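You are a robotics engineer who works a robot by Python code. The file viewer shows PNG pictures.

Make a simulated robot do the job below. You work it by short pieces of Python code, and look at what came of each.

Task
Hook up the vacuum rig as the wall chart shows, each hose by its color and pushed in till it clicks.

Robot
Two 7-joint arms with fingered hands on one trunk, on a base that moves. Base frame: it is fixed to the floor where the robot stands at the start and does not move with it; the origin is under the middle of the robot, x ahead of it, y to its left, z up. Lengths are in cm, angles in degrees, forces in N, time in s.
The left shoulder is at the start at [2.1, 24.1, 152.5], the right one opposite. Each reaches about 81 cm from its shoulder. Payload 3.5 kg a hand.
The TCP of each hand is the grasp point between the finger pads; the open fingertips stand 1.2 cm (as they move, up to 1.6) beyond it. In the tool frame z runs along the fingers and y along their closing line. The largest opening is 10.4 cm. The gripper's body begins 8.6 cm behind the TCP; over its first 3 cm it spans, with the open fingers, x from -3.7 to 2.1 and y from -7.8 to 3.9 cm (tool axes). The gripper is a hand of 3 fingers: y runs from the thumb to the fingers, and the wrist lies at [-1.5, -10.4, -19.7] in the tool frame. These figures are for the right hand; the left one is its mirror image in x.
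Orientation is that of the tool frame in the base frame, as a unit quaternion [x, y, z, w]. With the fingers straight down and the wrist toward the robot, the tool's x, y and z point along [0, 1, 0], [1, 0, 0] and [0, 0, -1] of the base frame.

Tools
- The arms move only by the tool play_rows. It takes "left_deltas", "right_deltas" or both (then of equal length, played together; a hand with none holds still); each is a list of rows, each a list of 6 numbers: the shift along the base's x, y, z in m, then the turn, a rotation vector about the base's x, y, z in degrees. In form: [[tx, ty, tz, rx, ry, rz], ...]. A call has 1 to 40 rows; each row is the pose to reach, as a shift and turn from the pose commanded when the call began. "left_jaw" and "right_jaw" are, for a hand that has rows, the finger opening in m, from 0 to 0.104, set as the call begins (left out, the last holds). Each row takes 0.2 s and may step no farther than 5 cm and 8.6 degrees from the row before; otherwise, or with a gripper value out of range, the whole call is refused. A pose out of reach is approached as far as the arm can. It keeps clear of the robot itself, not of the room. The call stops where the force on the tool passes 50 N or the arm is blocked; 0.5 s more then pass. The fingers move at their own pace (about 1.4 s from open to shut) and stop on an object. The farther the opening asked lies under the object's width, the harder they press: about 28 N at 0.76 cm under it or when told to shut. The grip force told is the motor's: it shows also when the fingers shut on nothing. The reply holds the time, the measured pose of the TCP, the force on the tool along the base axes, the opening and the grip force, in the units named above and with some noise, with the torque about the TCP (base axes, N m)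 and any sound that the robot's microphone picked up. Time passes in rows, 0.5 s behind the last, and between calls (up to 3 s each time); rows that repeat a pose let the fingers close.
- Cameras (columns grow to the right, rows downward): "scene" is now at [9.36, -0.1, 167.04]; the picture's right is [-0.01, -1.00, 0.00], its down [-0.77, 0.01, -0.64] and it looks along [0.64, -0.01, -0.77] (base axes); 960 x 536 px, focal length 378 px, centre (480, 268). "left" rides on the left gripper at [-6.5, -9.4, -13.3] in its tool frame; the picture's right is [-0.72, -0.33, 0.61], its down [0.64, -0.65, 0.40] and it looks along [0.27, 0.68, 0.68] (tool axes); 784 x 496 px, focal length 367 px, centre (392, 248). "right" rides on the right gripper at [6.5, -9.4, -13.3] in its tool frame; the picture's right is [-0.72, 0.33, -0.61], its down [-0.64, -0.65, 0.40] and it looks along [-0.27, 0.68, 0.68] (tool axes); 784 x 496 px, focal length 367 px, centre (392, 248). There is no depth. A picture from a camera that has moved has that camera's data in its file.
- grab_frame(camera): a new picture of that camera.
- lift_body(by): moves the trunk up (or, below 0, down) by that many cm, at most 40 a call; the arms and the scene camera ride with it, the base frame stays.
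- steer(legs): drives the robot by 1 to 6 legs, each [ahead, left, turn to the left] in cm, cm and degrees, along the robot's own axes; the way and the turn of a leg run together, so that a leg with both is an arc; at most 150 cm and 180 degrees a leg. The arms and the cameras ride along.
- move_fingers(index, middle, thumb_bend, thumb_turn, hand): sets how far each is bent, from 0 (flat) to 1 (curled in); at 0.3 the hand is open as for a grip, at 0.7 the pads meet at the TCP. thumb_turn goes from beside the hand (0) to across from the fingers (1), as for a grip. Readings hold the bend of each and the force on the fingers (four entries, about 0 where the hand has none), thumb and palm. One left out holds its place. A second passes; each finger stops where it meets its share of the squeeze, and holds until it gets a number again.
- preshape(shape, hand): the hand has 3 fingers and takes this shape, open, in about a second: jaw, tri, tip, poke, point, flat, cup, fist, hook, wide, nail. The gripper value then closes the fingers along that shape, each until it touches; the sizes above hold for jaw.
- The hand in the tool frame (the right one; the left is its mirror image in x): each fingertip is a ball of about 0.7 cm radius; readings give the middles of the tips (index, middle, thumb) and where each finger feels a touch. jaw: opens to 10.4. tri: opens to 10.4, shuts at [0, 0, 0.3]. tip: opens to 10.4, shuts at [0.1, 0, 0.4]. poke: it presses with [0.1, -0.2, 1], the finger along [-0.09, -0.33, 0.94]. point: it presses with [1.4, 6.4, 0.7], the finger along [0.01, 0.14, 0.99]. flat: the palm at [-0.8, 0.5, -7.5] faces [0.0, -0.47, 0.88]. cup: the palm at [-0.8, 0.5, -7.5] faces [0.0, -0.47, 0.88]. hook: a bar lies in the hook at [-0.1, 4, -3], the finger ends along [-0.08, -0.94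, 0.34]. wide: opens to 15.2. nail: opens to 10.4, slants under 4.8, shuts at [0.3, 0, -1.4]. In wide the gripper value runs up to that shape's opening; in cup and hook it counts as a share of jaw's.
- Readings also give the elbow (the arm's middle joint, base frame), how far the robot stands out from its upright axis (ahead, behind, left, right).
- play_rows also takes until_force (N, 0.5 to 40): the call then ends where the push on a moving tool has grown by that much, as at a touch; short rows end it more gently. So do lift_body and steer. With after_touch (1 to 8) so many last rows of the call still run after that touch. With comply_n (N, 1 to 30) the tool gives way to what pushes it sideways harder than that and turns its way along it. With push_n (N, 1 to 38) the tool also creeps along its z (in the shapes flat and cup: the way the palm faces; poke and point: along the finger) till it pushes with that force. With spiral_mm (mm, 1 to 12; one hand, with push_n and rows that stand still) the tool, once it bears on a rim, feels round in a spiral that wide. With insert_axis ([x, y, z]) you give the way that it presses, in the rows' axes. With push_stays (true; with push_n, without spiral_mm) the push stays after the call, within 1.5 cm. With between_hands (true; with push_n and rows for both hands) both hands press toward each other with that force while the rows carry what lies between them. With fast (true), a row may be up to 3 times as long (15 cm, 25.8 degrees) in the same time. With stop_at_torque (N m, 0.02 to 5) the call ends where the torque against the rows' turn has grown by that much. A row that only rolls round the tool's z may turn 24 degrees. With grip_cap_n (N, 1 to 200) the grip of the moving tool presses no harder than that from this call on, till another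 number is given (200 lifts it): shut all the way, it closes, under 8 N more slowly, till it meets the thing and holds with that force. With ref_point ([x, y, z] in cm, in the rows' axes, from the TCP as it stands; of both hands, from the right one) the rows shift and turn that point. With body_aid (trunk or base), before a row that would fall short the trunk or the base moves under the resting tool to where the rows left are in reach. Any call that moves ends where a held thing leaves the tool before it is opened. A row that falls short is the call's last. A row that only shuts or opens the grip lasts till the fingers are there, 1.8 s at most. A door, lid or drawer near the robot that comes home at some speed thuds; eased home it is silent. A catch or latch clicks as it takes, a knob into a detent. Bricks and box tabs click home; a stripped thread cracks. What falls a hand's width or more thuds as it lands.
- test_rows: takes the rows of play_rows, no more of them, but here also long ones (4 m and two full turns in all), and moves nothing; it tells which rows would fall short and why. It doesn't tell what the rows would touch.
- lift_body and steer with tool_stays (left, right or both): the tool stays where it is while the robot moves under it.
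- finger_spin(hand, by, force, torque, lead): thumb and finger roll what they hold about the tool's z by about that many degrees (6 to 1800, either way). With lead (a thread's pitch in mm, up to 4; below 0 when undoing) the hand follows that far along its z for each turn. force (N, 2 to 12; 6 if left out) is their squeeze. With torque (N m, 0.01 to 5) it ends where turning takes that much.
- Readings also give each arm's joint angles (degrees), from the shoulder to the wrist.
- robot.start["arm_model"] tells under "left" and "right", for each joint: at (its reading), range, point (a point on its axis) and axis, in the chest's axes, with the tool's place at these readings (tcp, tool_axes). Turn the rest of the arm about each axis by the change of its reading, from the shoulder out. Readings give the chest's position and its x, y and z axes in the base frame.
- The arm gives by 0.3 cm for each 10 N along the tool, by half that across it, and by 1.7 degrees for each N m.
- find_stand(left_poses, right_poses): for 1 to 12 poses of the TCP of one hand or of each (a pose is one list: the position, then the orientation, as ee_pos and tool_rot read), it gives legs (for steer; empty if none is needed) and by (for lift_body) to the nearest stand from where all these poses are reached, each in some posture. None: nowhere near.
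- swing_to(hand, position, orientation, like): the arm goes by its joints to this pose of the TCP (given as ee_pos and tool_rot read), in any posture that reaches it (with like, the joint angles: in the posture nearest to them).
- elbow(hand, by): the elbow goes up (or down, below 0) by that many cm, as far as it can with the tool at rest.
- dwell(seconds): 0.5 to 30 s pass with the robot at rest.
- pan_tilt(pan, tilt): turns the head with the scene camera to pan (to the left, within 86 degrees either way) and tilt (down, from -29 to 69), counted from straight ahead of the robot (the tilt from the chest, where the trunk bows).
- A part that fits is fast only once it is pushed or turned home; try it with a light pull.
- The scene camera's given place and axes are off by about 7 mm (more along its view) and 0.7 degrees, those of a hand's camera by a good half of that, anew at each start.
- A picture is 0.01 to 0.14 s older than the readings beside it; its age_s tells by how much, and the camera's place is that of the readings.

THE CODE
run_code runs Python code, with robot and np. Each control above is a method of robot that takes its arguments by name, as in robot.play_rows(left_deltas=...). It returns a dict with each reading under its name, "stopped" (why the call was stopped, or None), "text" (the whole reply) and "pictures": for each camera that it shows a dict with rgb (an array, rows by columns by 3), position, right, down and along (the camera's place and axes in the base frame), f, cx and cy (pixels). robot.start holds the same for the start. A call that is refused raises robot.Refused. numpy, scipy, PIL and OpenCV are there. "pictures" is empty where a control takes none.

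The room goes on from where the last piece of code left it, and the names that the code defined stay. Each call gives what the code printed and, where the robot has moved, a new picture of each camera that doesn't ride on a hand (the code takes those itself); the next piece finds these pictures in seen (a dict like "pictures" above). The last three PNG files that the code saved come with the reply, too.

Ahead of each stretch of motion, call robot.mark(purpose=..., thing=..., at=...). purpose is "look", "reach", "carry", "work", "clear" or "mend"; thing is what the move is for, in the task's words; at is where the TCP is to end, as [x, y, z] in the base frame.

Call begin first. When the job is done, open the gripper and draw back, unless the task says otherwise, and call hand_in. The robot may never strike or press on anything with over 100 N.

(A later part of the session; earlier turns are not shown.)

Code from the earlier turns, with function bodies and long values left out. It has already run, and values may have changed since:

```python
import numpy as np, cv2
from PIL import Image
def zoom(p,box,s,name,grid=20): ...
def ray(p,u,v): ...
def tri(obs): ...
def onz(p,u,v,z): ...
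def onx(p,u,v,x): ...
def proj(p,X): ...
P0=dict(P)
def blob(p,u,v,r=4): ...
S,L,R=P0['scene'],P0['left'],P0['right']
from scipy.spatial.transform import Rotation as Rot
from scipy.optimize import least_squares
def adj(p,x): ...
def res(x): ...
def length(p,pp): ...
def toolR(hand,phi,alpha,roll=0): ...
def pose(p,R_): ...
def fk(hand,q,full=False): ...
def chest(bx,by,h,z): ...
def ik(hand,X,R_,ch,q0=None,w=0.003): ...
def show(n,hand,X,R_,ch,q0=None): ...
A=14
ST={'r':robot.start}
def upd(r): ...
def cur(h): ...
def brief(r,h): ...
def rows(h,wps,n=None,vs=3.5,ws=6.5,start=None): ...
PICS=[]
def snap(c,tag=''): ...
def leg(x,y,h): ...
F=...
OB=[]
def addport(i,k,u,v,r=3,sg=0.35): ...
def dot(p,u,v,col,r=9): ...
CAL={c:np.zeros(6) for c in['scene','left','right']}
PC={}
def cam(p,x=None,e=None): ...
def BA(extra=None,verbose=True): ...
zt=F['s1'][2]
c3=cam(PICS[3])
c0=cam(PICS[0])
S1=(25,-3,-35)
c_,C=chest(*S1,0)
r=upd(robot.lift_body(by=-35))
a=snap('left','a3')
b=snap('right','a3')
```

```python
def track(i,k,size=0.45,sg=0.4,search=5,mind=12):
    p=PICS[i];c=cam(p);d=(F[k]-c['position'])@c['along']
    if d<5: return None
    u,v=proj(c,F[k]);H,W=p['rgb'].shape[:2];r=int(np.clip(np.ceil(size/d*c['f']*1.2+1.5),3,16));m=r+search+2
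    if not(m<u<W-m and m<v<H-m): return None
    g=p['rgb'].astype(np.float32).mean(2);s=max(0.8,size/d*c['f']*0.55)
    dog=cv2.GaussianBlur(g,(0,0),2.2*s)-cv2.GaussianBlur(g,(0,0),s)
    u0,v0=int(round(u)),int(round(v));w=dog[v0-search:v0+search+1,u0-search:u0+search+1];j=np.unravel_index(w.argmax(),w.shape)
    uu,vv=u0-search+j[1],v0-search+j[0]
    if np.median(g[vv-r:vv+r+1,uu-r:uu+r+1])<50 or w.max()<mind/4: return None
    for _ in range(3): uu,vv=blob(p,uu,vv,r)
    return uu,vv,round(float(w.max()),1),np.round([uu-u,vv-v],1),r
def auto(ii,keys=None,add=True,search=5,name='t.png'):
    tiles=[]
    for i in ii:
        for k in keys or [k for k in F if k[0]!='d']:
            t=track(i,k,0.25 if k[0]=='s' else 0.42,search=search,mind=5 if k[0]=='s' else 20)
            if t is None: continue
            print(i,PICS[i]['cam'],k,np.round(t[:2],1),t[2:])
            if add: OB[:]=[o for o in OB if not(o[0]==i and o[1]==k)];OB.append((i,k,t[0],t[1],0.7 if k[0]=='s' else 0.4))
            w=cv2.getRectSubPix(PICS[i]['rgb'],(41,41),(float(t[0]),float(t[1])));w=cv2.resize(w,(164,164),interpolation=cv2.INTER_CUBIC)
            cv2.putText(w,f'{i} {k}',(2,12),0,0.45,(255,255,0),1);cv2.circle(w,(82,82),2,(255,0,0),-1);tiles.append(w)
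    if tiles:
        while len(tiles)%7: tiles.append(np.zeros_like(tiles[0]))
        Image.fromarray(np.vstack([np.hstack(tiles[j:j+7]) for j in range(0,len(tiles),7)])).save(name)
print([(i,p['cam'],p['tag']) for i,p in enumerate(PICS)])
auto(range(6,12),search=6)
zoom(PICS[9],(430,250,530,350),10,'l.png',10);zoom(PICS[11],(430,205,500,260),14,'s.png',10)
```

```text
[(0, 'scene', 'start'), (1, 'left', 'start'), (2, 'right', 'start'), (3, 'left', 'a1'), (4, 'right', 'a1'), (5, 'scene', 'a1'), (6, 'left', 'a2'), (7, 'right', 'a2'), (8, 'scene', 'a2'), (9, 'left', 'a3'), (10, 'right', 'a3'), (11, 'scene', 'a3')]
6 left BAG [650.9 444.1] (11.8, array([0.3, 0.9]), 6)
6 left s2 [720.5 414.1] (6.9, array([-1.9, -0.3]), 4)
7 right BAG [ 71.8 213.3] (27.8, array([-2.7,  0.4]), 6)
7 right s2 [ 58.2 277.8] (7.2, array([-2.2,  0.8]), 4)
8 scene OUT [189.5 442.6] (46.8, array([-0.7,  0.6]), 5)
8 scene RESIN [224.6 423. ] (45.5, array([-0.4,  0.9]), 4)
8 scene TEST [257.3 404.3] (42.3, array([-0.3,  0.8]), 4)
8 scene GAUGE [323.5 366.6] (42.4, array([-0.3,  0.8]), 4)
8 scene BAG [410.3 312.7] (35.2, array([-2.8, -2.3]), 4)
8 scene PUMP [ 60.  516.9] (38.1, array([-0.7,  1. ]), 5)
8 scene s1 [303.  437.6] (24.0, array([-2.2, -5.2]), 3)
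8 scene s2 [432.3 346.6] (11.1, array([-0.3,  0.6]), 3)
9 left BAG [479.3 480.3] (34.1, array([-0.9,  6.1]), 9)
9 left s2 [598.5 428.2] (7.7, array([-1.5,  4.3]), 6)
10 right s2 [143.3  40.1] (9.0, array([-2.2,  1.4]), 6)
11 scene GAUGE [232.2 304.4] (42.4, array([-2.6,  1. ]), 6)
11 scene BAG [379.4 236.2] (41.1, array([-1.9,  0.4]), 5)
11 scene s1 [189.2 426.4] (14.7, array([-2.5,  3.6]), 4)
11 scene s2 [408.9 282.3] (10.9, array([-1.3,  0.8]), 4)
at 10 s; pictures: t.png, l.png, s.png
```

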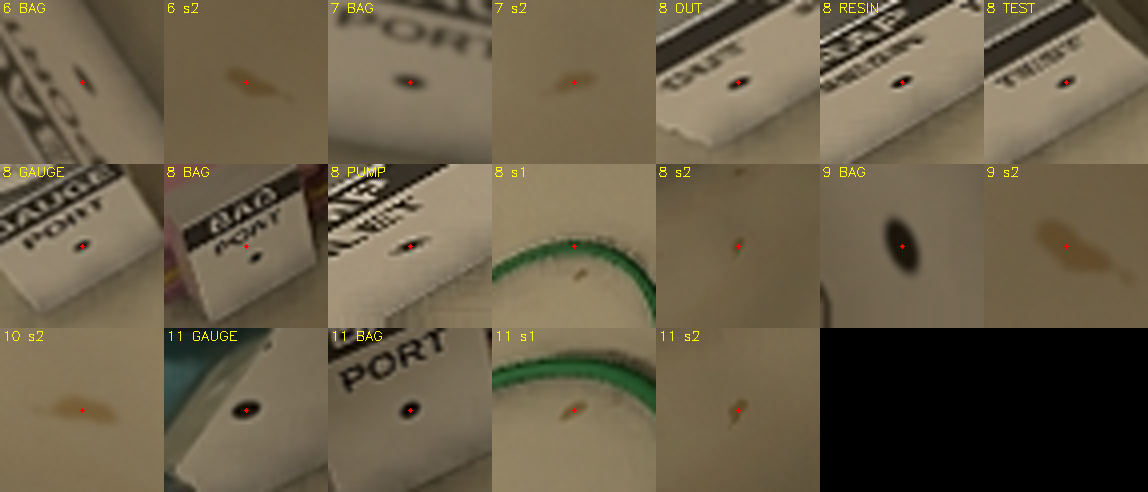

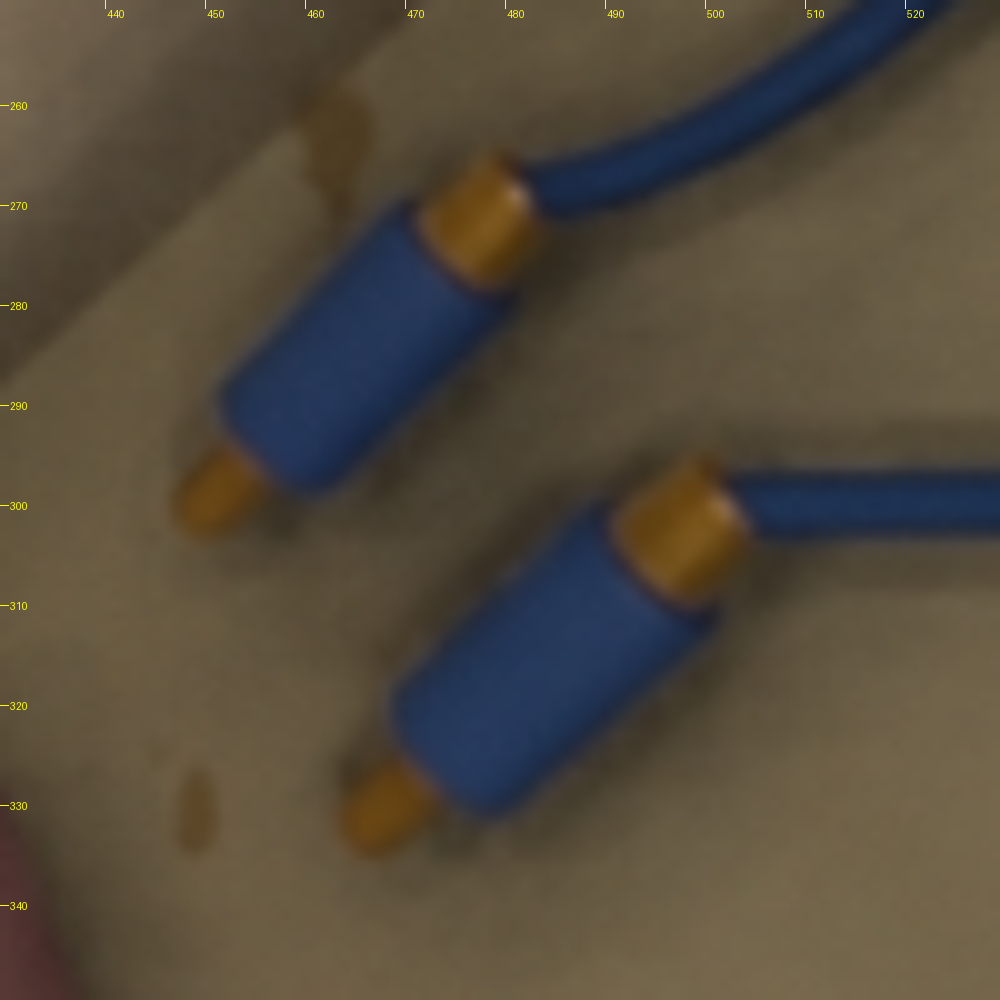

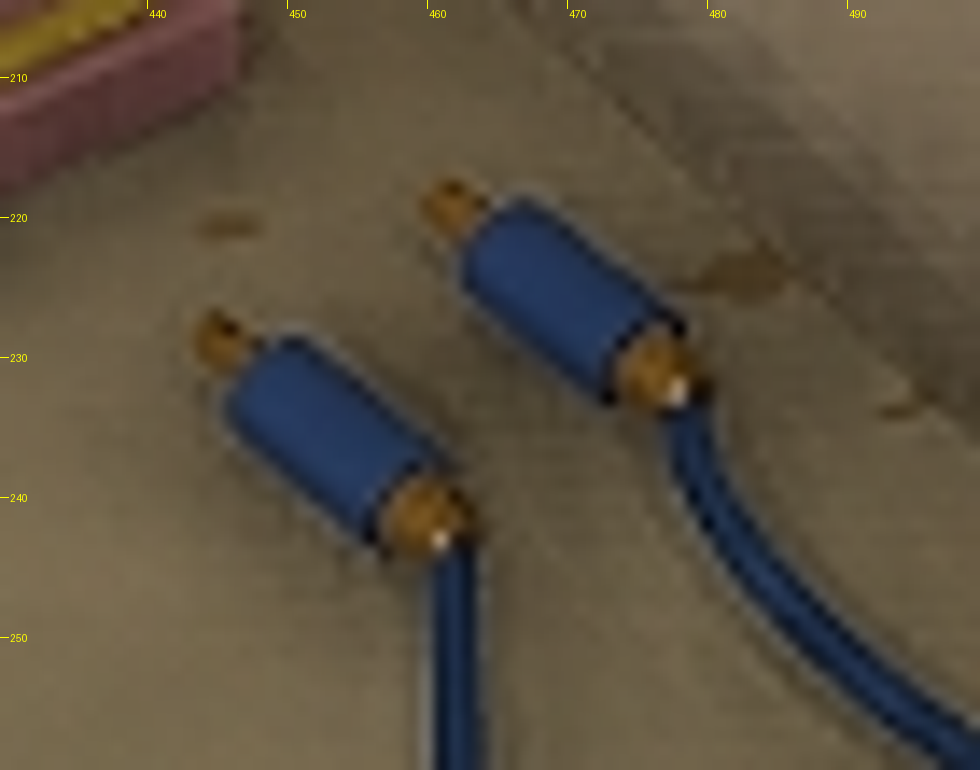

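```python
addport(8,'BAG',412.5,315.5,2,0.5);addport(8,'s1',304.5,444.7,2,0.7)
BA()
zt=F['s1'][2]
DIM=dict(rs=0.75,Ls=2.8,rt=0.37,Lt=1.3,rf=0.55,Lf=0.9)
def projm(c,X):
    d=X-c['position'];z=d@c['along'];return np.column_stack([c['cx']+c['f']*(d@c['right'])/z,c['cy']+c['f']*(d@c['down'])/z])
th=np.linspace(0,2*np.pi,28,endpoint=False)
def parts(c,X,d,D):
    e1=np.cross(d,[0,0,1.]);e1/=np.linalg.norm(e1);e2=np.cross(d,e1);ring=np.outer(np.cos(th),e1)+np.outer(np.sin(th),e2);h=D['Ls']/2
    out=[]
    for lab,r,a,b in[(2,D['rf'],-h-D['Lf'],-h),(1,D['rs'],-h,h),(2,D['rt'],h,h+D['Lt'])]:
        out.append((lab,projm(c,np.vstack([X+d*a+r*ring,X+d*b+r*ring]))))
    if (X-c['position'])@d>0: out=out[::-1]
    return out
def render(c,X,d,D,box,ss=4):
    im=np.zeros(((box[3]-box[1])*ss,(box[2]-box[0])*ss,3),np.uint8)
    for lab,pp in parts(c,X,d,D):
        q=((pp-box[:2]+0.5)*ss-0.5);hull=cv2.convexHull(q.astype(np.float32))[:,0]
        cv2.fillConvexPoly(im,np.round(hull*16).astype(np.int32),(255,0,0) if lab==1 else (0,255,0),cv2.LINE_AA,4)
    return cv2.GaussianBlur(cv2.resize(im.astype(np.float32)/255,(box[2]-box[0],box[3]-box[1]),interpolation=cv2.INTER_AREA),(0,0),0.8)[...,:2]
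def scores(rgb,col):
    w=cv2.GaussianBlur(rgb.astype(np.float32),(0,0),0.6);s=w.sum(2)+25;Rr,G,B=w[...,0],w[...,1],w[...,2]
    if col=='b': a=np.clip(((B-Rr)/s+0.08)/0.2,0,1)
    if col=='g': a=np.clip(((G-Rr)/s+0.0)/0.17,0,1)
    if col=='r': a=np.clip(((Rr-G)/s-0.1)/0.17,0,1)*np.clip((0.16-(G-B)/s)/0.05,0,1)
    b=np.clip(((Rr-B)/s-0.19)/0.17,0,1)*np.clip(((G-B)/s-0.1)/0.06,0,1)
    return np.dstack([a,b])
def dirv(phi,el): phi,el=np.radians([phi,el]);return np.array([np.cos(phi)*np.cos(el),np.sin(phi)*np.cos(el),np.sin(el)])
def camf(i): return cam(PICS[i],None,PC.get(i))
def overlay(ii,X,d,name='t.png',D=None,size=420,extra=None):
    tiles=[]
    for i in ii:
        c=camf(i);pp=parts(c,X,d,D or DIM);al=np.vstack([p for _,p in pp]);m=al.mean(0);h=max(18,np.ptp(al,axis=0).max()*0.85);s=size/(2*h)
        M=np.array([[s,0,size/2-s*m[0]],[0,s,size/2-s*m[1]]]);w=cv2.warpAffine(PICS[i]['rgb'],M,(size,size),flags=cv2.INTER_CUBIC)
        w=np.clip(w*1.35,0,255).astype(np.uint8)
        for _,p in pp: cv2.polylines(w,[np.round(cv2.convexHull((p*s+M[:,2]).astype(np.float32))*16).astype(np.int32)],True,(255,255,255),1,cv2.LINE_AA,4)
        for E in(extra or []): cv2.drawMarker(w,tuple(int(v) for v in np.round(proj(c,E)*s+M[:,2])),(0,255,255),0,9,1)
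        cv2.putText(w,f"{i} {PICS[i]['cam']}",(3,14),0,0.5,(255,255,0),1);tiles.append(w)
    n=min(3,len(tiles))
    while len(tiles)%n: tiles.append(np.zeros_like(tiles[0]))
    Image.fromarray(np.vstack([np.hstack(tiles[j:j+n]) for j in range(0,len(tiles),n)])).save(name)
def fitplug(ii,X,phi,col,el=0,z=None,fitdim=False,sel=3,masks=None):
    x=np.array([*X,phi,el]+([DIM[k] for k in DIM] if fitdim else []),float);x00=x.copy()
    for it in range(3):
        data=[];D0=dict(zip(DIM,x[5:])) if fitdim else DIM
        for i in ii:
            c=camf(i);al=np.vstack([p for _,p in parts(c,x[:3],dirv(*x[3:5]),D0)]);H,W=PICS[i]['rgb'].shape[:2]
            box=np.array([max(0,int(al[:,0].min())-9),max(0,int(al[:,1].min())-9),min(W,int(al[:,0].max())+10),min(H,int(al[:,1].max())+10)])
            sc=scores(PICS[i]['rgb'],col)[box[1]:box[3],box[0]:box[2]];m=render(c,x[:3],dirv(*x[3:5]),D0,box).sum(2)>0.3
            k=(9,7,5)[it];wt=cv2.dilate(m.astype(np.uint8),np.ones((k,k),np.uint8)).astype(np.float32)
            if masks and i in masks: wt=wt*masks[i][box[1]:box[3],box[0]:box[2]]
            data.append((c,box,sc,wt))
        def f(y):
            D=dict(zip(DIM,y[5:])) if fitdim else DIM
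            r=[((render(c,y[:3],dirv(*y[3:5]),D,box)-sc)*wt[...,None]).ravel() for c,box,sc,wt in data]
            r.append([(y[4]-el)/sel*1.0,0 if z is None else (y[2]-z)/0.02]);r.append((y[:3]-x00[:3])/2)
            return np.concatenate(r)
        st=np.array([.04,.04,.04,1,1]+[.03]*(len(x)-5))
        for _ in range(8):
            r0=f(x);J=np.column_stack([(f(x+st*e)-f(x-st*e))/2 for e in np.eye(len(x))]);dx=-np.linalg.solve(J.T@J+1e-3*np.eye(len(x)),J.T@r0)
            x=x+np.clip(dx,-6,6)*st
            if np.abs(dx).max()<0.1: break
    return x
c9=camf(9);a_,b_=onz(c9,465,333.5,zt+.75),onz(c9,502,300,zt+.75);print(a_,b_)
c11=camf(11);print(tri([(c9,465,333.5),(c11,444.5,228)]),tri([(c9,502,300),(c11,461.3,242.5)]))
x=fitplug([9,10,11,6,8],(a_+b_)/2-[.2,0,0],5,'b',fitdim=True);print(x)
overlay([9,10,11,6,8,7],x[:3],dirv(*x[3:5]),D=dict(zip(DIM,x[5:])))
```

```text
cost 18.1 nobs 68
scene [ 0.39 -0.03  1.12 -0.06  0.42  0.18] [0.2  0.22 0.24 0.12 0.14 0.15]
left [-0.02 -0.34  0.32  0.06 -0.2   0.03] [0.18 0.17 0.23 0.15 0.13 0.14]
right [ 0.12 -0.13 -0.05 -0.17  0.1  -0.25] [0.17 0.17 0.21 0.15 0.13 0.13]
OUT [83.32 25.25 86.22] [0.27 0.21 0.29]
RESIN [83.36 18.75 86.22] [0.26 0.2  0.29]
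TEST [83.4  12.26 86.23] [0.25 0.19 0.29]
GAUGE [83.52 -2.22 86.23] [0.23 0.17 0.29]
BAG [ 83.69 -25.2   86.24] [0.21 0.17 0.28]
PUMP [83.15 46.2  86.23] [0.32 0.25 0.29]
s1 [71.86  7.64 81.9 ] [0.21 0.16 0.29]
s2 [ 75.77 -25.68  81.88] [0.18 0.15 0.29]
dB [ 98.89 -14.48 117.03] [0.93 0.24 0.43]
dR [ 98.56  11.81 117.02] [0.97 0.32 0.48]
dP [ 98.25  29.66 117.  ] [0.8  0.32 0.39]
dO [ 98.65  18.55 116.92] [0.74 0.25 0.37]
dG [ 98.53  -4.97 117.16] [1.14 0.24 0.55]
[ 82.33 -36.69  82.65] [ 77.31 -37.16  82.65]
(array([ 82.32, -36.7 ,  82.67]), [0.02, 0.02]) (array([ 76.92, -36.77,  83.45]), [0.03, 0.03])
[ 79.52 -36.93  82.76   4.47  -2.65   0.75   2.72   0.19   1.3    0.36   0.67]
at 10 s; pictures: t.png
```

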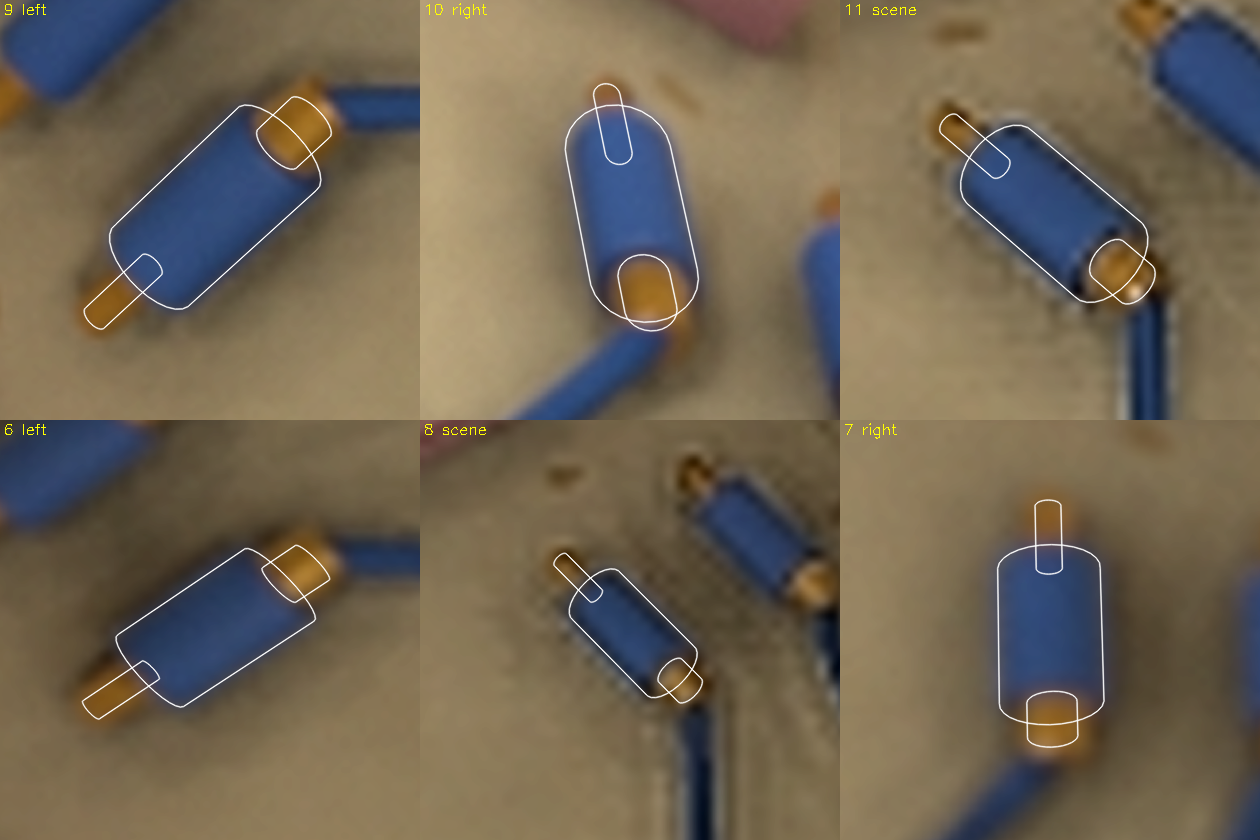

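```python
for i,uv in[(9,(467,332)),(9,(496,303)),(9,(465,338)),(9,(510,330)),(11,(445,229)),(11,(460,241)),(11,(440,240))]:
    w=PICS[i]['rgb'][uv[1],uv[0]].astype(float);s=w.sum()+25;print(i,uv,w,round((w[0]-w[2])/s,2),round((w[1]-w[2])/s,2))
def scores(rgb,col):
    w=cv2.GaussianBlur(rgb.astype(np.float32),(0,0),0.6);s=w.sum(2)+25;Rr,G,B=w[...,0],w[...,1],w[...,2]
    if col=='b': a=np.clip(((B-Rr)/s+0.09)/0.24,0,1)
    if col=='g': a=np.clip(((G-Rr)/s+0.02)/0.19,0,1)
    if col=='r': a=np.clip(((Rr-G)/s-0.1)/0.17,0,1)*np.clip((0.13-(G-B)/s)/0.06,0,1)
    b=np.clip(((Rr-B)/s-0.14)/0.15,0,1)*np.clip(((G-B)/s-0.04)/0.06,0,1)
    return np.dstack([a,b])
x=fitplug([9,10,11,6],x[:3],5,'b',fitdim=True);print(x)
overlay([9,10,11,6,8,7],x[:3],dirv(*x[3:5]),D=dict(zip(DIM,x[5:])))
```

```text
9 (467, 332) [103.  69.  19.] 0.39 0.23
9 (496, 303) [106.  73.  20.] 0.38 0.24
9 (465, 338) [97. 84. 62.] 0.13 0.08
9 (510, 330) [109.  95.  69.] 0.13 0.09
11 (445, 229) [101.  72.  29.] 0.32 0.19
11 (460, 241) [115.  82.  33.] 0.32 0.19
11 (440, 240) [110.  97.  72.] 0.12 0.08
[ 79.5  -36.95  82.74   4.36  -3.04   0.75   2.85   0.31   1.33   0.46   0.64]
at 10 s; pictures: t.png
```

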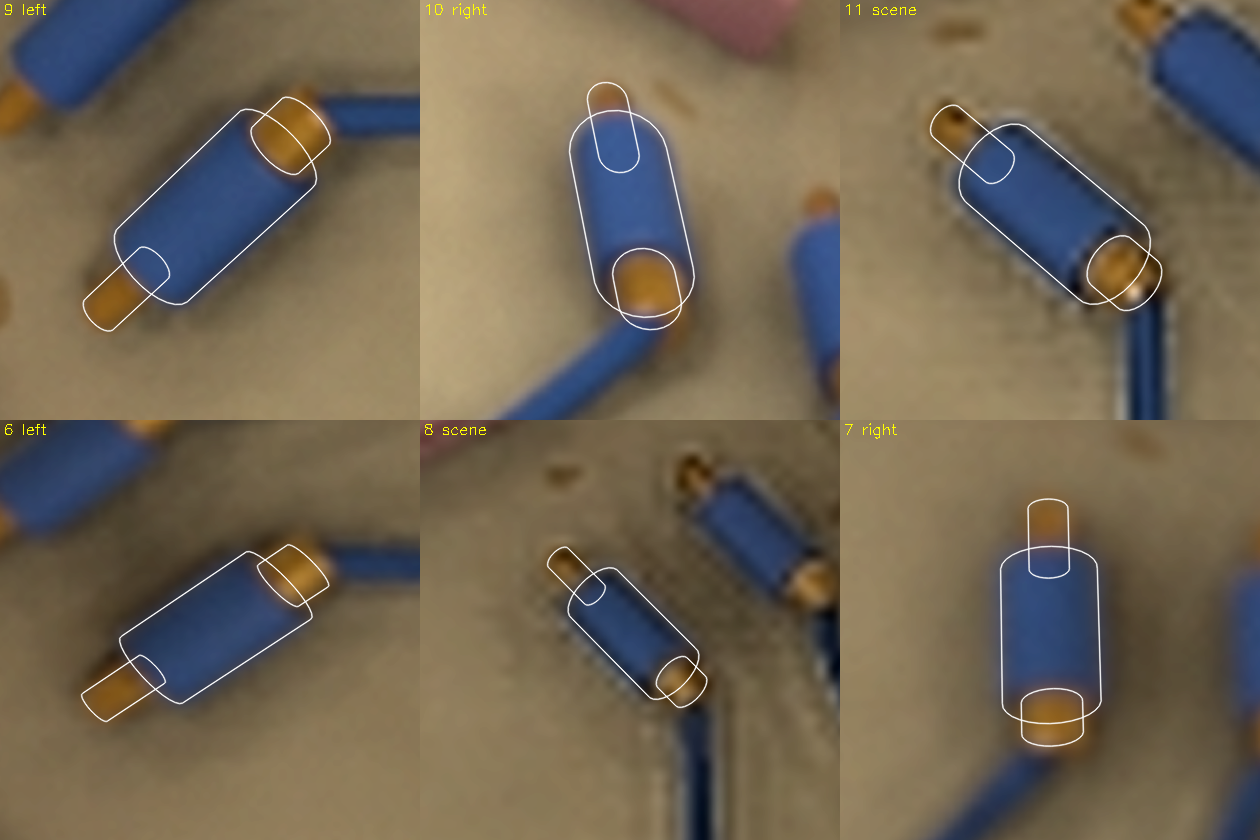

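```python
DIM=dict(rs=0.75,Ls=2.78,rt=0.32,Lt=1.35,rf=0.48,Lf=0.75)
def grasp_pose(h,X,phi,ztab,back=0.65,al=None):
    al=A if al is None else al
    p=np.array(X,float)-back*dirv(phi,0);p[2]=ztab+1.25
    return p,toolR(h,phi,al)
def go(h,wps,jaw=None,n=None,vs=3.5,ws=6.5,test=True,**kw):
    rr=rows(h,wps,n=n,vs=vs,ws=ws)
    if test:
        t=robot.test_rows(**{h+'_deltas':rr})['text']
        if not t.startswith('every row is in reach'): print(t);raise RuntimeError('reach')
    a={h+'_deltas':rr}
    if jaw is not None:a[h+'_jaw']=jaw
    r=upd(robot.play_rows(**a,**kw));brief(r,h);return r
zt=81.95
plug=x[:5].copy()
g,Rg=grasp_pose('left',plug[:3],plug[3],zt)
print(g)
robot.mark(purpose='reach',thing='blue hose, first plug',at=[float(v) for v in g])
r=go('left',[(g+[-0.8,1.0,8],Rg),(g+[0,0,3.0],Rg)],jaw=0.024)
a=snap('left','b1');b=snap('right','b1');c=snap('scene','b1');n=len(PICS)
Image.fromarray(a['rgb']).save('l.png')
overlay([n-3,n-2,n-1],plug[:3],dirv(*plug[3:5]))
```

```text
[ 78.85 -37.    83.2 ]
t 12.0 stopped None
   left ee_pos [78.79, -37.06, 86.3]
   left tool_rot [0.992, 0.036, 0.123, -0.005]
   left ft_force [-0.7, 0.1, -1.2]
   left moment [0.02, 0.01, 0.0]
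   left grip_width 2.23
   left grasp_force 0.0
   left finger forces [0.0, 0.0, 0.1, 0.0, 0.0, 0.0]
   left fingertips [[-0.63, 1.84, 0.37], [1.07, 1.91, 0.38], [0.07, -1.89, 0.26]]
   left joint angles [61.2, 6.2, -46.1, 69.9, 34.3, -66.5, -14.3]
   left elbow [66.32, -0.98, 100.59]
   left joints allow a turn about the tool's z of: [40.0, -100.0]
   robot x, y, heading: [25.08, -3.4, -34.4]
   stands out: [68.2, 24.0, 32.7, 32.5]
   chest position: [29.49, -6.15, 117.69]
   chest axes: [[0.814, -0.5605, -0.1523], [0.5671, 0.8236, 0.0], [0.1254, -0.0864, 0.9883]]
at 12 s; pictures: scene, l.png, t.png
```

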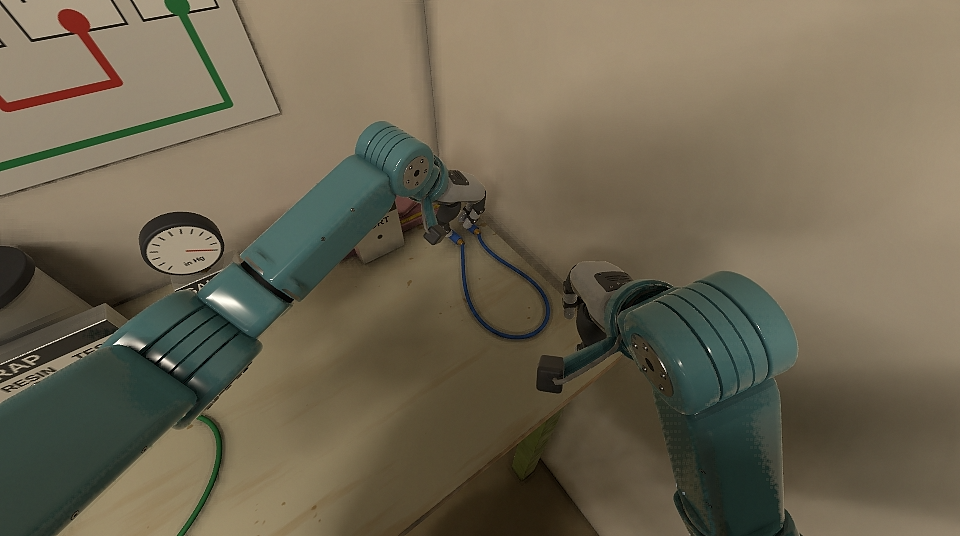

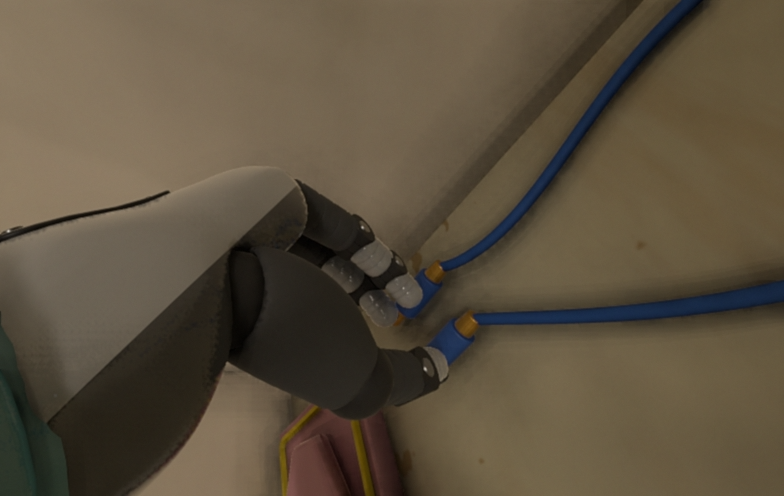

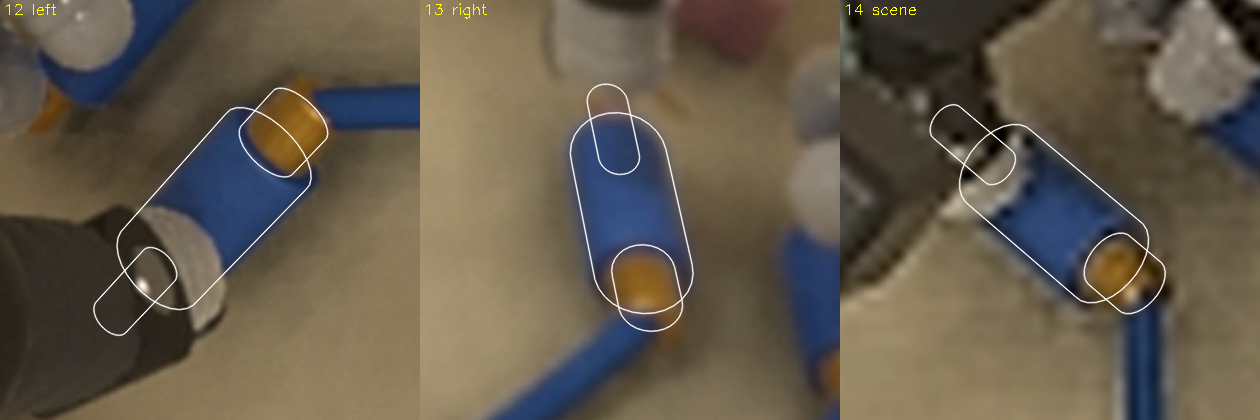

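```python
def tipsw(h,r=None):
    r=r or ST['r'];p=np.array(r[h+'_ee_pos']);R_=Rot.from_quat(r[h+'_tool_rot']);return p+R_.apply(np.array(r[h+'_fingertips']))
def tipview(i,T,name,size=700,half=70,X=None,d=None,extra=None):
    c=camf(i);m=projm(c,T).mean(0);s=size/(2*half);M=np.array([[s,0,size/2-s*m[0]],[0,s,size/2-s*m[1]]])
    w=np.clip(cv2.warpAffine(PICS[i]['rgb'],M,(size,size),flags=cv2.INTER_CUBIC)*1.4,0,255).astype(np.uint8)
    for t in T:
        uv=proj(c,t)*s+M[:,2];rad=0.7/((t-c['position'])@c['along'])*c['f']*s
        cv2.circle(w,tuple(int(v*16) for v in uv),int(rad*16),(255,255,0),1,cv2.LINE_AA,4)
    if X is not None:
        for _,p in parts(c,X,d,DIM): cv2.polylines(w,[np.round(cv2.convexHull((p*s+M[:,2]).astype(np.float32))*16).astype(np.int32)],True,(255,255,255),1,cv2.LINE_AA,4)
    for E in(extra or []): cv2.drawMarker(w,tuple(int(v) for v in np.round(proj(c,E)*s+M[:,2])),(0,255,255),0,13,1)
    if name: Image.fromarray(w).save(name)
    return w
T=tipsw('left');print(T)
Image.fromarray(np.hstack([tipview(12,T,None,half=75),tipview(13,T,None,half=45)])).save('t.png')
```

```text
[[ 78.4  -38.93  85.79]
 [ 80.06 -38.88  86.19]
 [ 78.78 -35.17  86.07]]
at 12 s; pictures: t.png
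```

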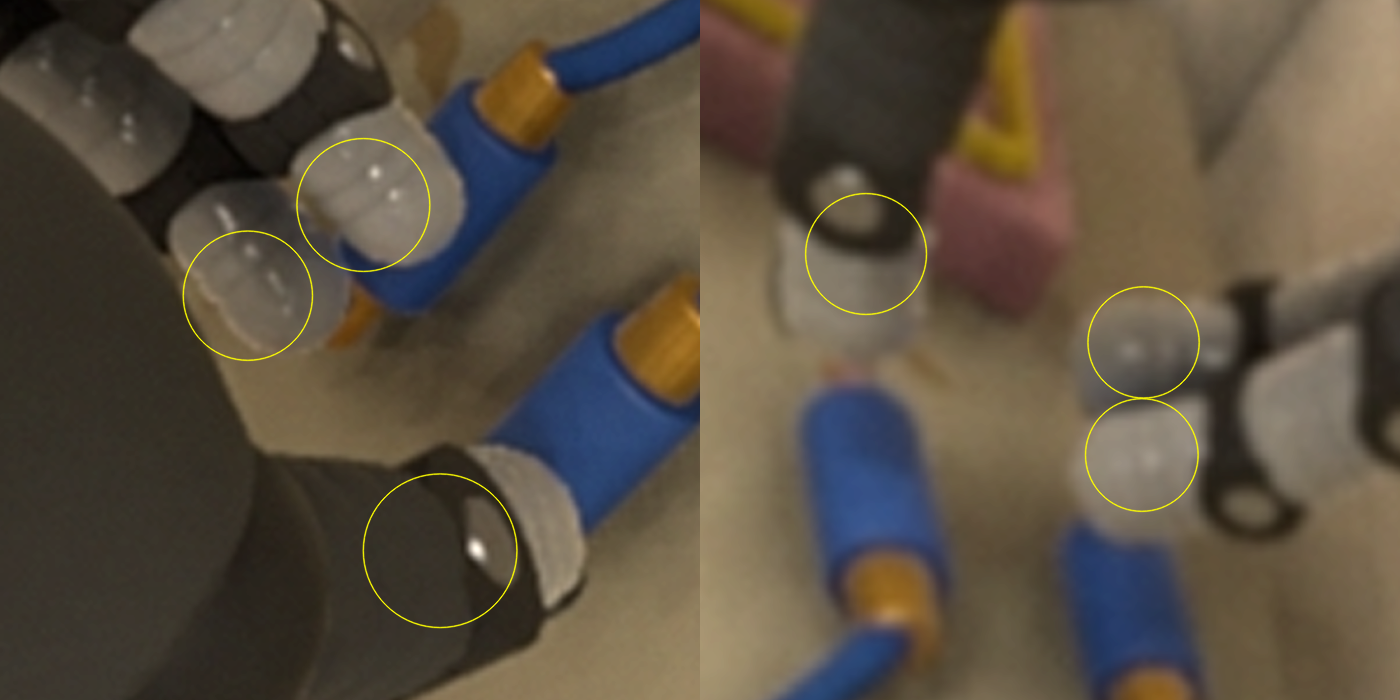

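```python
def descend(h,g,Rg,zs,ze,f=2.5,step=0.1,backoff=0.15):
    p0,R0=cur(h);w=np.degrees((Rg*R0.inv()).as_rotvec());n1=max(2,int(np.ceil((p0[2]-zs)/0.55)));rr=[]
    for k in range(1,n1+1):
        u=k/n1;uu=min(1,u*1.5);rr.append([(g[0]-p0[0])*uu/100,(g[1]-p0[1])*uu/100,(zs-p0[2])*u/100,*(w*uu)])
    z=zs
    while z>ze:
        z-=step;rr.append([(g[0]-p0[0])/100,(g[1]-p0[1])/100,(z-p0[2])/100,*w])
    rr.append([(g[0]-p0[0])/100,(g[1]-p0[1])/100,(z+backoff-p0[2])/100,*w])
    r=upd(robot.play_rows(**{h+'_deltas':[[float(v) for v in q] for q in rr]},until_force=f,after_touch=1));brief(r,h);return r
r=descend('left',g+[0.03,0.08,0],Rg,84.1,82.8)
a=snap('left','b2');b=snap('right','b2');n=len(PICS);T=tipsw('left')
Image.fromarray(np.hstack([tipview(n-2,T,None,half=75,X=plug[:3],d=dirv(*plug[3:5])),tipview(n-1,T,None,half=45,X=plug[:3],d=dirv(*plug[3:5]))])).save('t.png')
```

```text
t 15.5 stopped None
   left ee_pos [78.84, -36.73, 83.49]
   left tool_rot [0.992, 0.039, 0.12, -0.004]
   left ft_force [-0.4, 0.2, -0.2]
   left moment [0.0, 0.0, 0.04]
   left grip_width 2.39
   left grasp_force 0.0
   left finger forces [0.1, 0.0, 0.0, 0.0, 0.0, 0.1]
   left fingertips [[-0.63, 1.84, 0.37], [1.07, 1.91, 0.38], [0.07, -1.89, 0.26]]
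   left joint angles [58.9, 6.3, -46.5, 68.1, 33.6, -62.8, -15.1]
   left elbow [65.52, -0.42, 99.77]
   left joints allow a turn about the tool's z of: [40.0, -100.0]
   a touch in row 14; it went on from row 20
   robot x, y, heading: [25.07, -3.4, -34.4]
   stands out: [68.1, 24.0, 32.8, 32.5]
   chest position: [29.49, -6.15, 117.69]
   chest axes: [[0.814, -0.5605, -0.1524], [0.5671, 0.8236, 0.0], [0.1255, -0.0864, 0.9883]]
at 16 s; pictures: scene, t.png
```

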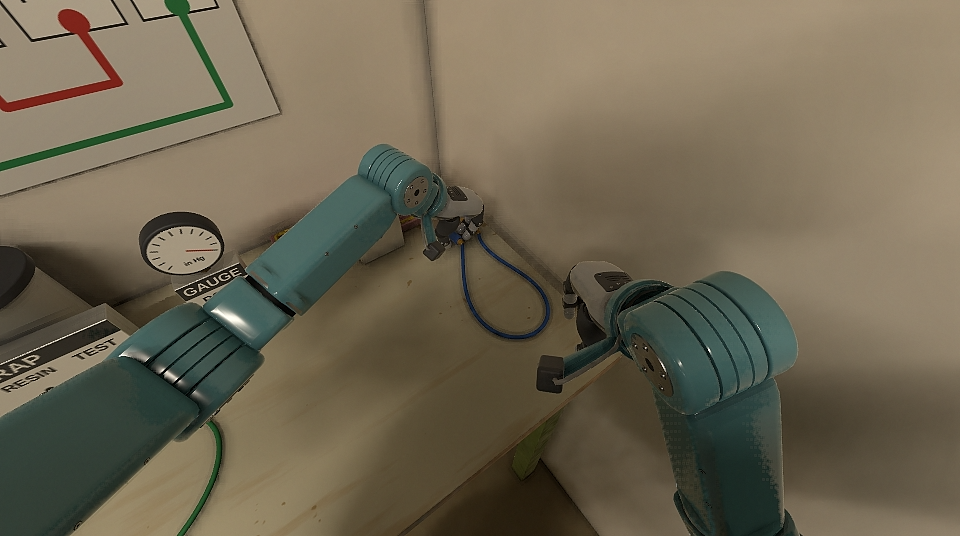

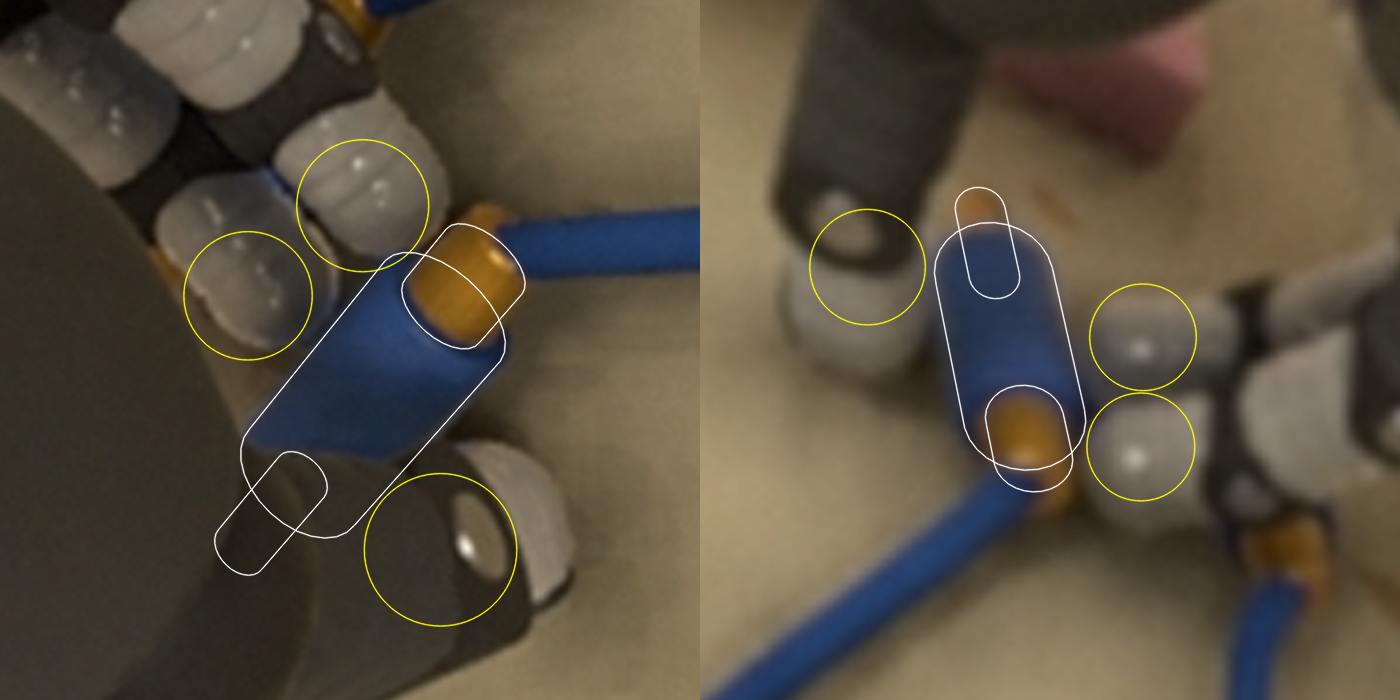

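```python
r=upd(robot.play_rows(left_deltas=[[0,-0.001,-0.0004,0,0,0]]*3,left_jaw=0.0));brief(r,'left')
a=snap('left','b3');b=snap('right','b3');n=len(PICS);T=tipsw('left')
Image.fromarray(np.hstack([tipview(n-2,T,None,half=75,X=plug[:3],d=dirv(*plug[3:5])),tipview(n-1,T,None,half=45,X=plug[:3],d=dirv(*plug[3:5]))])).save('t.png')
```

```text
t 16.6 stopped None
   left ee_pos [78.96, -36.83, 83.42]
   left tool_rot [0.992, 0.039, 0.12, -0.004]
   left ft_force [-0.6, 1.4, 1.0]
   left moment [-0.01, -0.01, -0.01]
   left grip_width 1.13
   left grasp_force 28.4
   left finger forces [10.8, 5.2, 0.0, 0.1, 15.8, 0.0]
   left fingertips [[-0.57, 1.33, 0.41], [1.04, 1.2, 0.32], [0.08, -1.09, 0.32]]
   left joint angles [59.1, 6.0, -46.5, 67.4, 33.6, -62.6, -15.3]
   left elbow [65.54, -0.59, 99.39]
   left joints allow a turn about the tool's z of: [40.0, -100.0]
   robot x, y, heading: [25.08, -3.4, -34.4]
   stands out: [68.0, 24.0, 32.7, 32.5]
   chest position: [29.49, -6.15, 117.69]
   chest axes: [[0.8141, -0.5605, -0.1523], [0.5671, 0.8237, 0.0], [0.1255, -0.0863, 0.9883]]
at 17 s; pictures: scene, t.png
```

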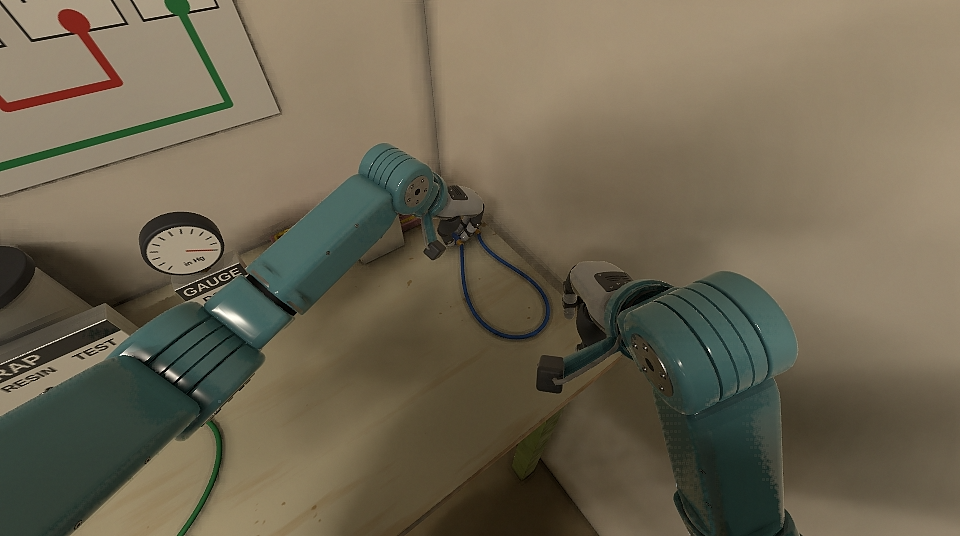

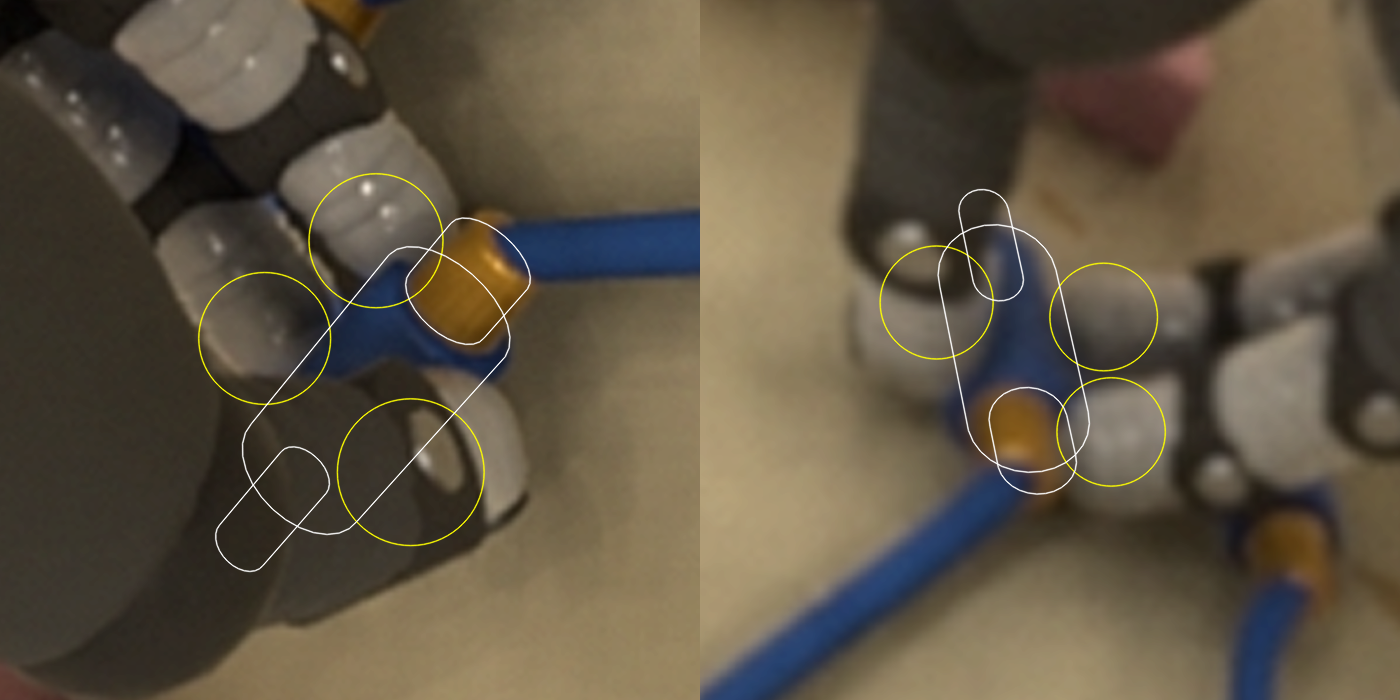

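```python
c=snap('scene','b3');n=len(PICS);print([(i,p['cam'],p['tag']) for i,p in enumerate(PICS)][12:])
def crop(i,X,half,size=520,gain=1.6):
    c=camf(i);m=proj(c,X);s=size/(2*half);M=np.array([[s,0,size/2-s*m[0]],[0,s,size/2-s*m[1]]])
    w=np.clip(cv2.warpAffine(PICS[i]['rgb'],M,(size,size),flags=cv2.INTER_CUBIC)*gain,0,255).astype(np.uint8)
    for t in range(int(m[0]-half)//10*10+10,int(m[0]+half),10): x_=int(t*s+M[0,2]);cv2.line(w,(x_,0),(x_,6),(255,255,0));cv2.putText(w,str(t),(x_-10,17),0,0.35,(255,255,0),1)
    for t in range(int(m[1]-half)//10*10+10,int(m[1]+half),10): y_=int(t*s+M[1,2]);cv2.line(w,(0,y_),(6,y_),(255,255,0));cv2.putText(w,str(t),(8,y_+4),0,0.35,(255,255,0),1)
    cv2.putText(w,f"{i} {PICS[i]['cam']}",(size-90,size-6),0,0.5,(255,255,0),1)
    return w
X=plug[:3]
Image.fromarray(np.vstack([np.hstack([crop(15,X,50),crop(16,X,25),crop(11,X,20)]),np.hstack([crop(17,X,50),crop(18,X,25),crop(19,X,20)])])).save('t.png')
```

```text
[(12, 'left', 'b1'), (13, 'right', 'b1'), (14, 'scene', 'b1'), (15, 'left', 'b2'), (16, 'right', 'b2'), (17, 'left', 'b3'), (18, 'right', 'b3'), (19, 'scene', 'b3')]
at 17 s; pictures: t.png
```

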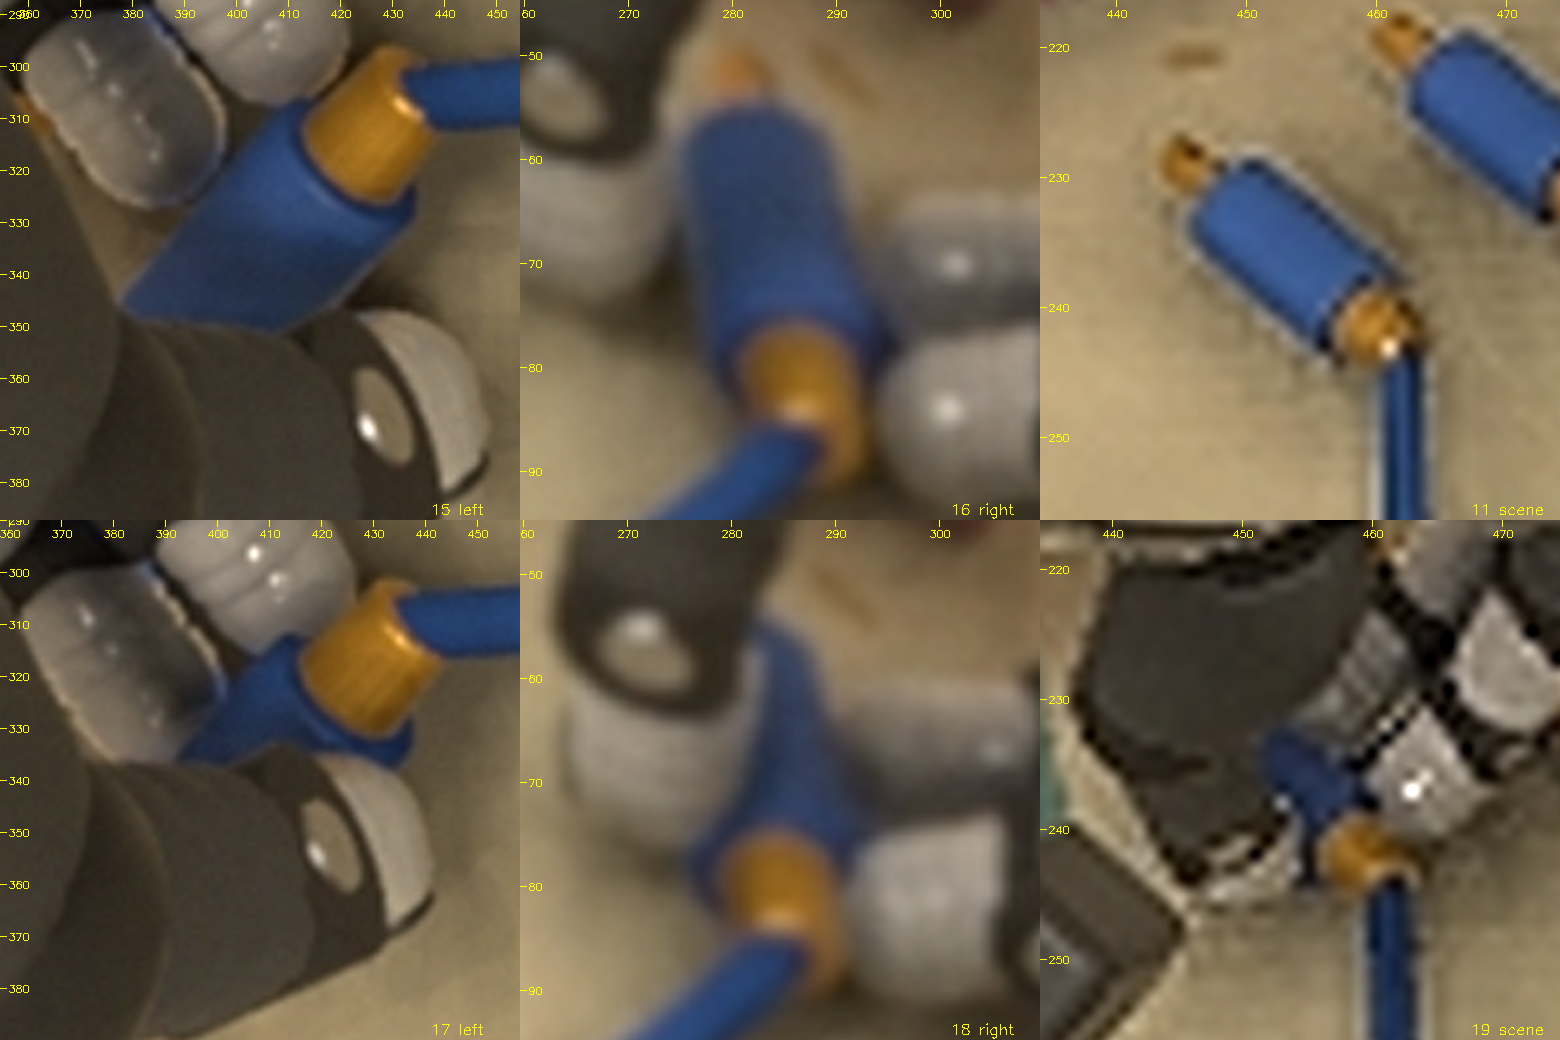

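```python
def tcp_of(p):  # TCP pose behind a hand camera's picture (nominal mount)
    h=p['cam'];p0=P0[h];r0=robot.start
    B0=np.column_stack([p0['right'],p0['down'],p0['along']]);R0=Rot.from_quat(r0[h+'_tool_rot'])
    return B0,R0
def hold(h,X,d):
    p,R_=cur(h);return R_.inv().apply(np.array(X)-p),R_.inv().apply(d)
IN=hold('left',[79.52,-36.76,82.72],dirv(4.4,-1));print(IN,cur('left')[0])
REF=17
def rf(x,y,z):
    bx,by,h=ST['r']['robot x, y, heading'];c,s=np.cos(np.radians(h)),np.sin(np.radians(h));return np.array([bx+c*x-s*y,by+s*x+c*y,z])
p,R_=cur('left');e=rf(47.5,18,89.5);print(e)
robot.mark(purpose='carry',thing='blue hose, first plug, to the pump inlet',at=[81.0,46.2,86.9])
r=go('left',[(p+[-0.7,0.3,3.5],R_),(np.array([75.3,-30,89.3]),toolR('left',-8,A)),(e,toolR('left',-34.4,A))],vs=3)
a=snap('left','c1');b=snap('right','c1');c=snap('scene','c1');n=len(PICS)
def held(h):
    p,R_=cur(h);return p+R_.apply(IN[0]),R_.apply(IN[1])
X,d=held('left')
Image.fromarray(np.hstack([crop(n-3,X,50),crop(n-2,X,40),crop(n-1,X,30)])).save('t.png')
overlay([n-3,n-2,n-1],X,d,'o.png')
```

```text
(array([ 0.38, -0.03,  0.81]), array([0.97, 0.  , 0.26])) [ 78.96 -36.83  83.42]
[ 74.44 -15.38  89.5 ]
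t 17.6 stopped stopped in row 3 (left hand): the held thing left the tool; the commanded pose is now the measured one
   left ee_pos [78.53, -36.72, 85.54]
   left tool_rot [0.992, 0.039, 0.119, -0.004]
   left ft_force [0.1, -0.5, -0.3]
   left moment [0.02, -0.02, -0.02]
   left grip_width 0.0
   left grasp_force 12.9
   left finger forces [0.1, 0.0, 0.0, 0.0, 0.0, 0.1]
   left fingertips [[-0.65, 0.73, 0.37], [0.99, 0.47, 0.38], [-0.03, -0.55, 0.32]]
   left joint angles [60.0, 6.5, -45.9, 70.8, 33.7, -66.2, -13.9]
   left elbow [66.14, -0.52, 100.21]
   left joints allow a turn about the tool's z of: [50.0, -100.0]
   robot x, y, heading: [25.08, -3.41, -34.4]
   stands out: [67.1, 24.0, 32.9, 32.5]
   chest position: [29.51, -6.18, 117.69]
   chest axes: [[0.814, -0.5605, -0.1526], [0.5671, 0.8236, 0.0001], [0.1257, -0.0866, 0.9883]]
   stopped in row 3 (left hand): the held thing left the tool; the commanded pose is now the measured one
at 18 s; pictures: scene, t.png, o.png
```

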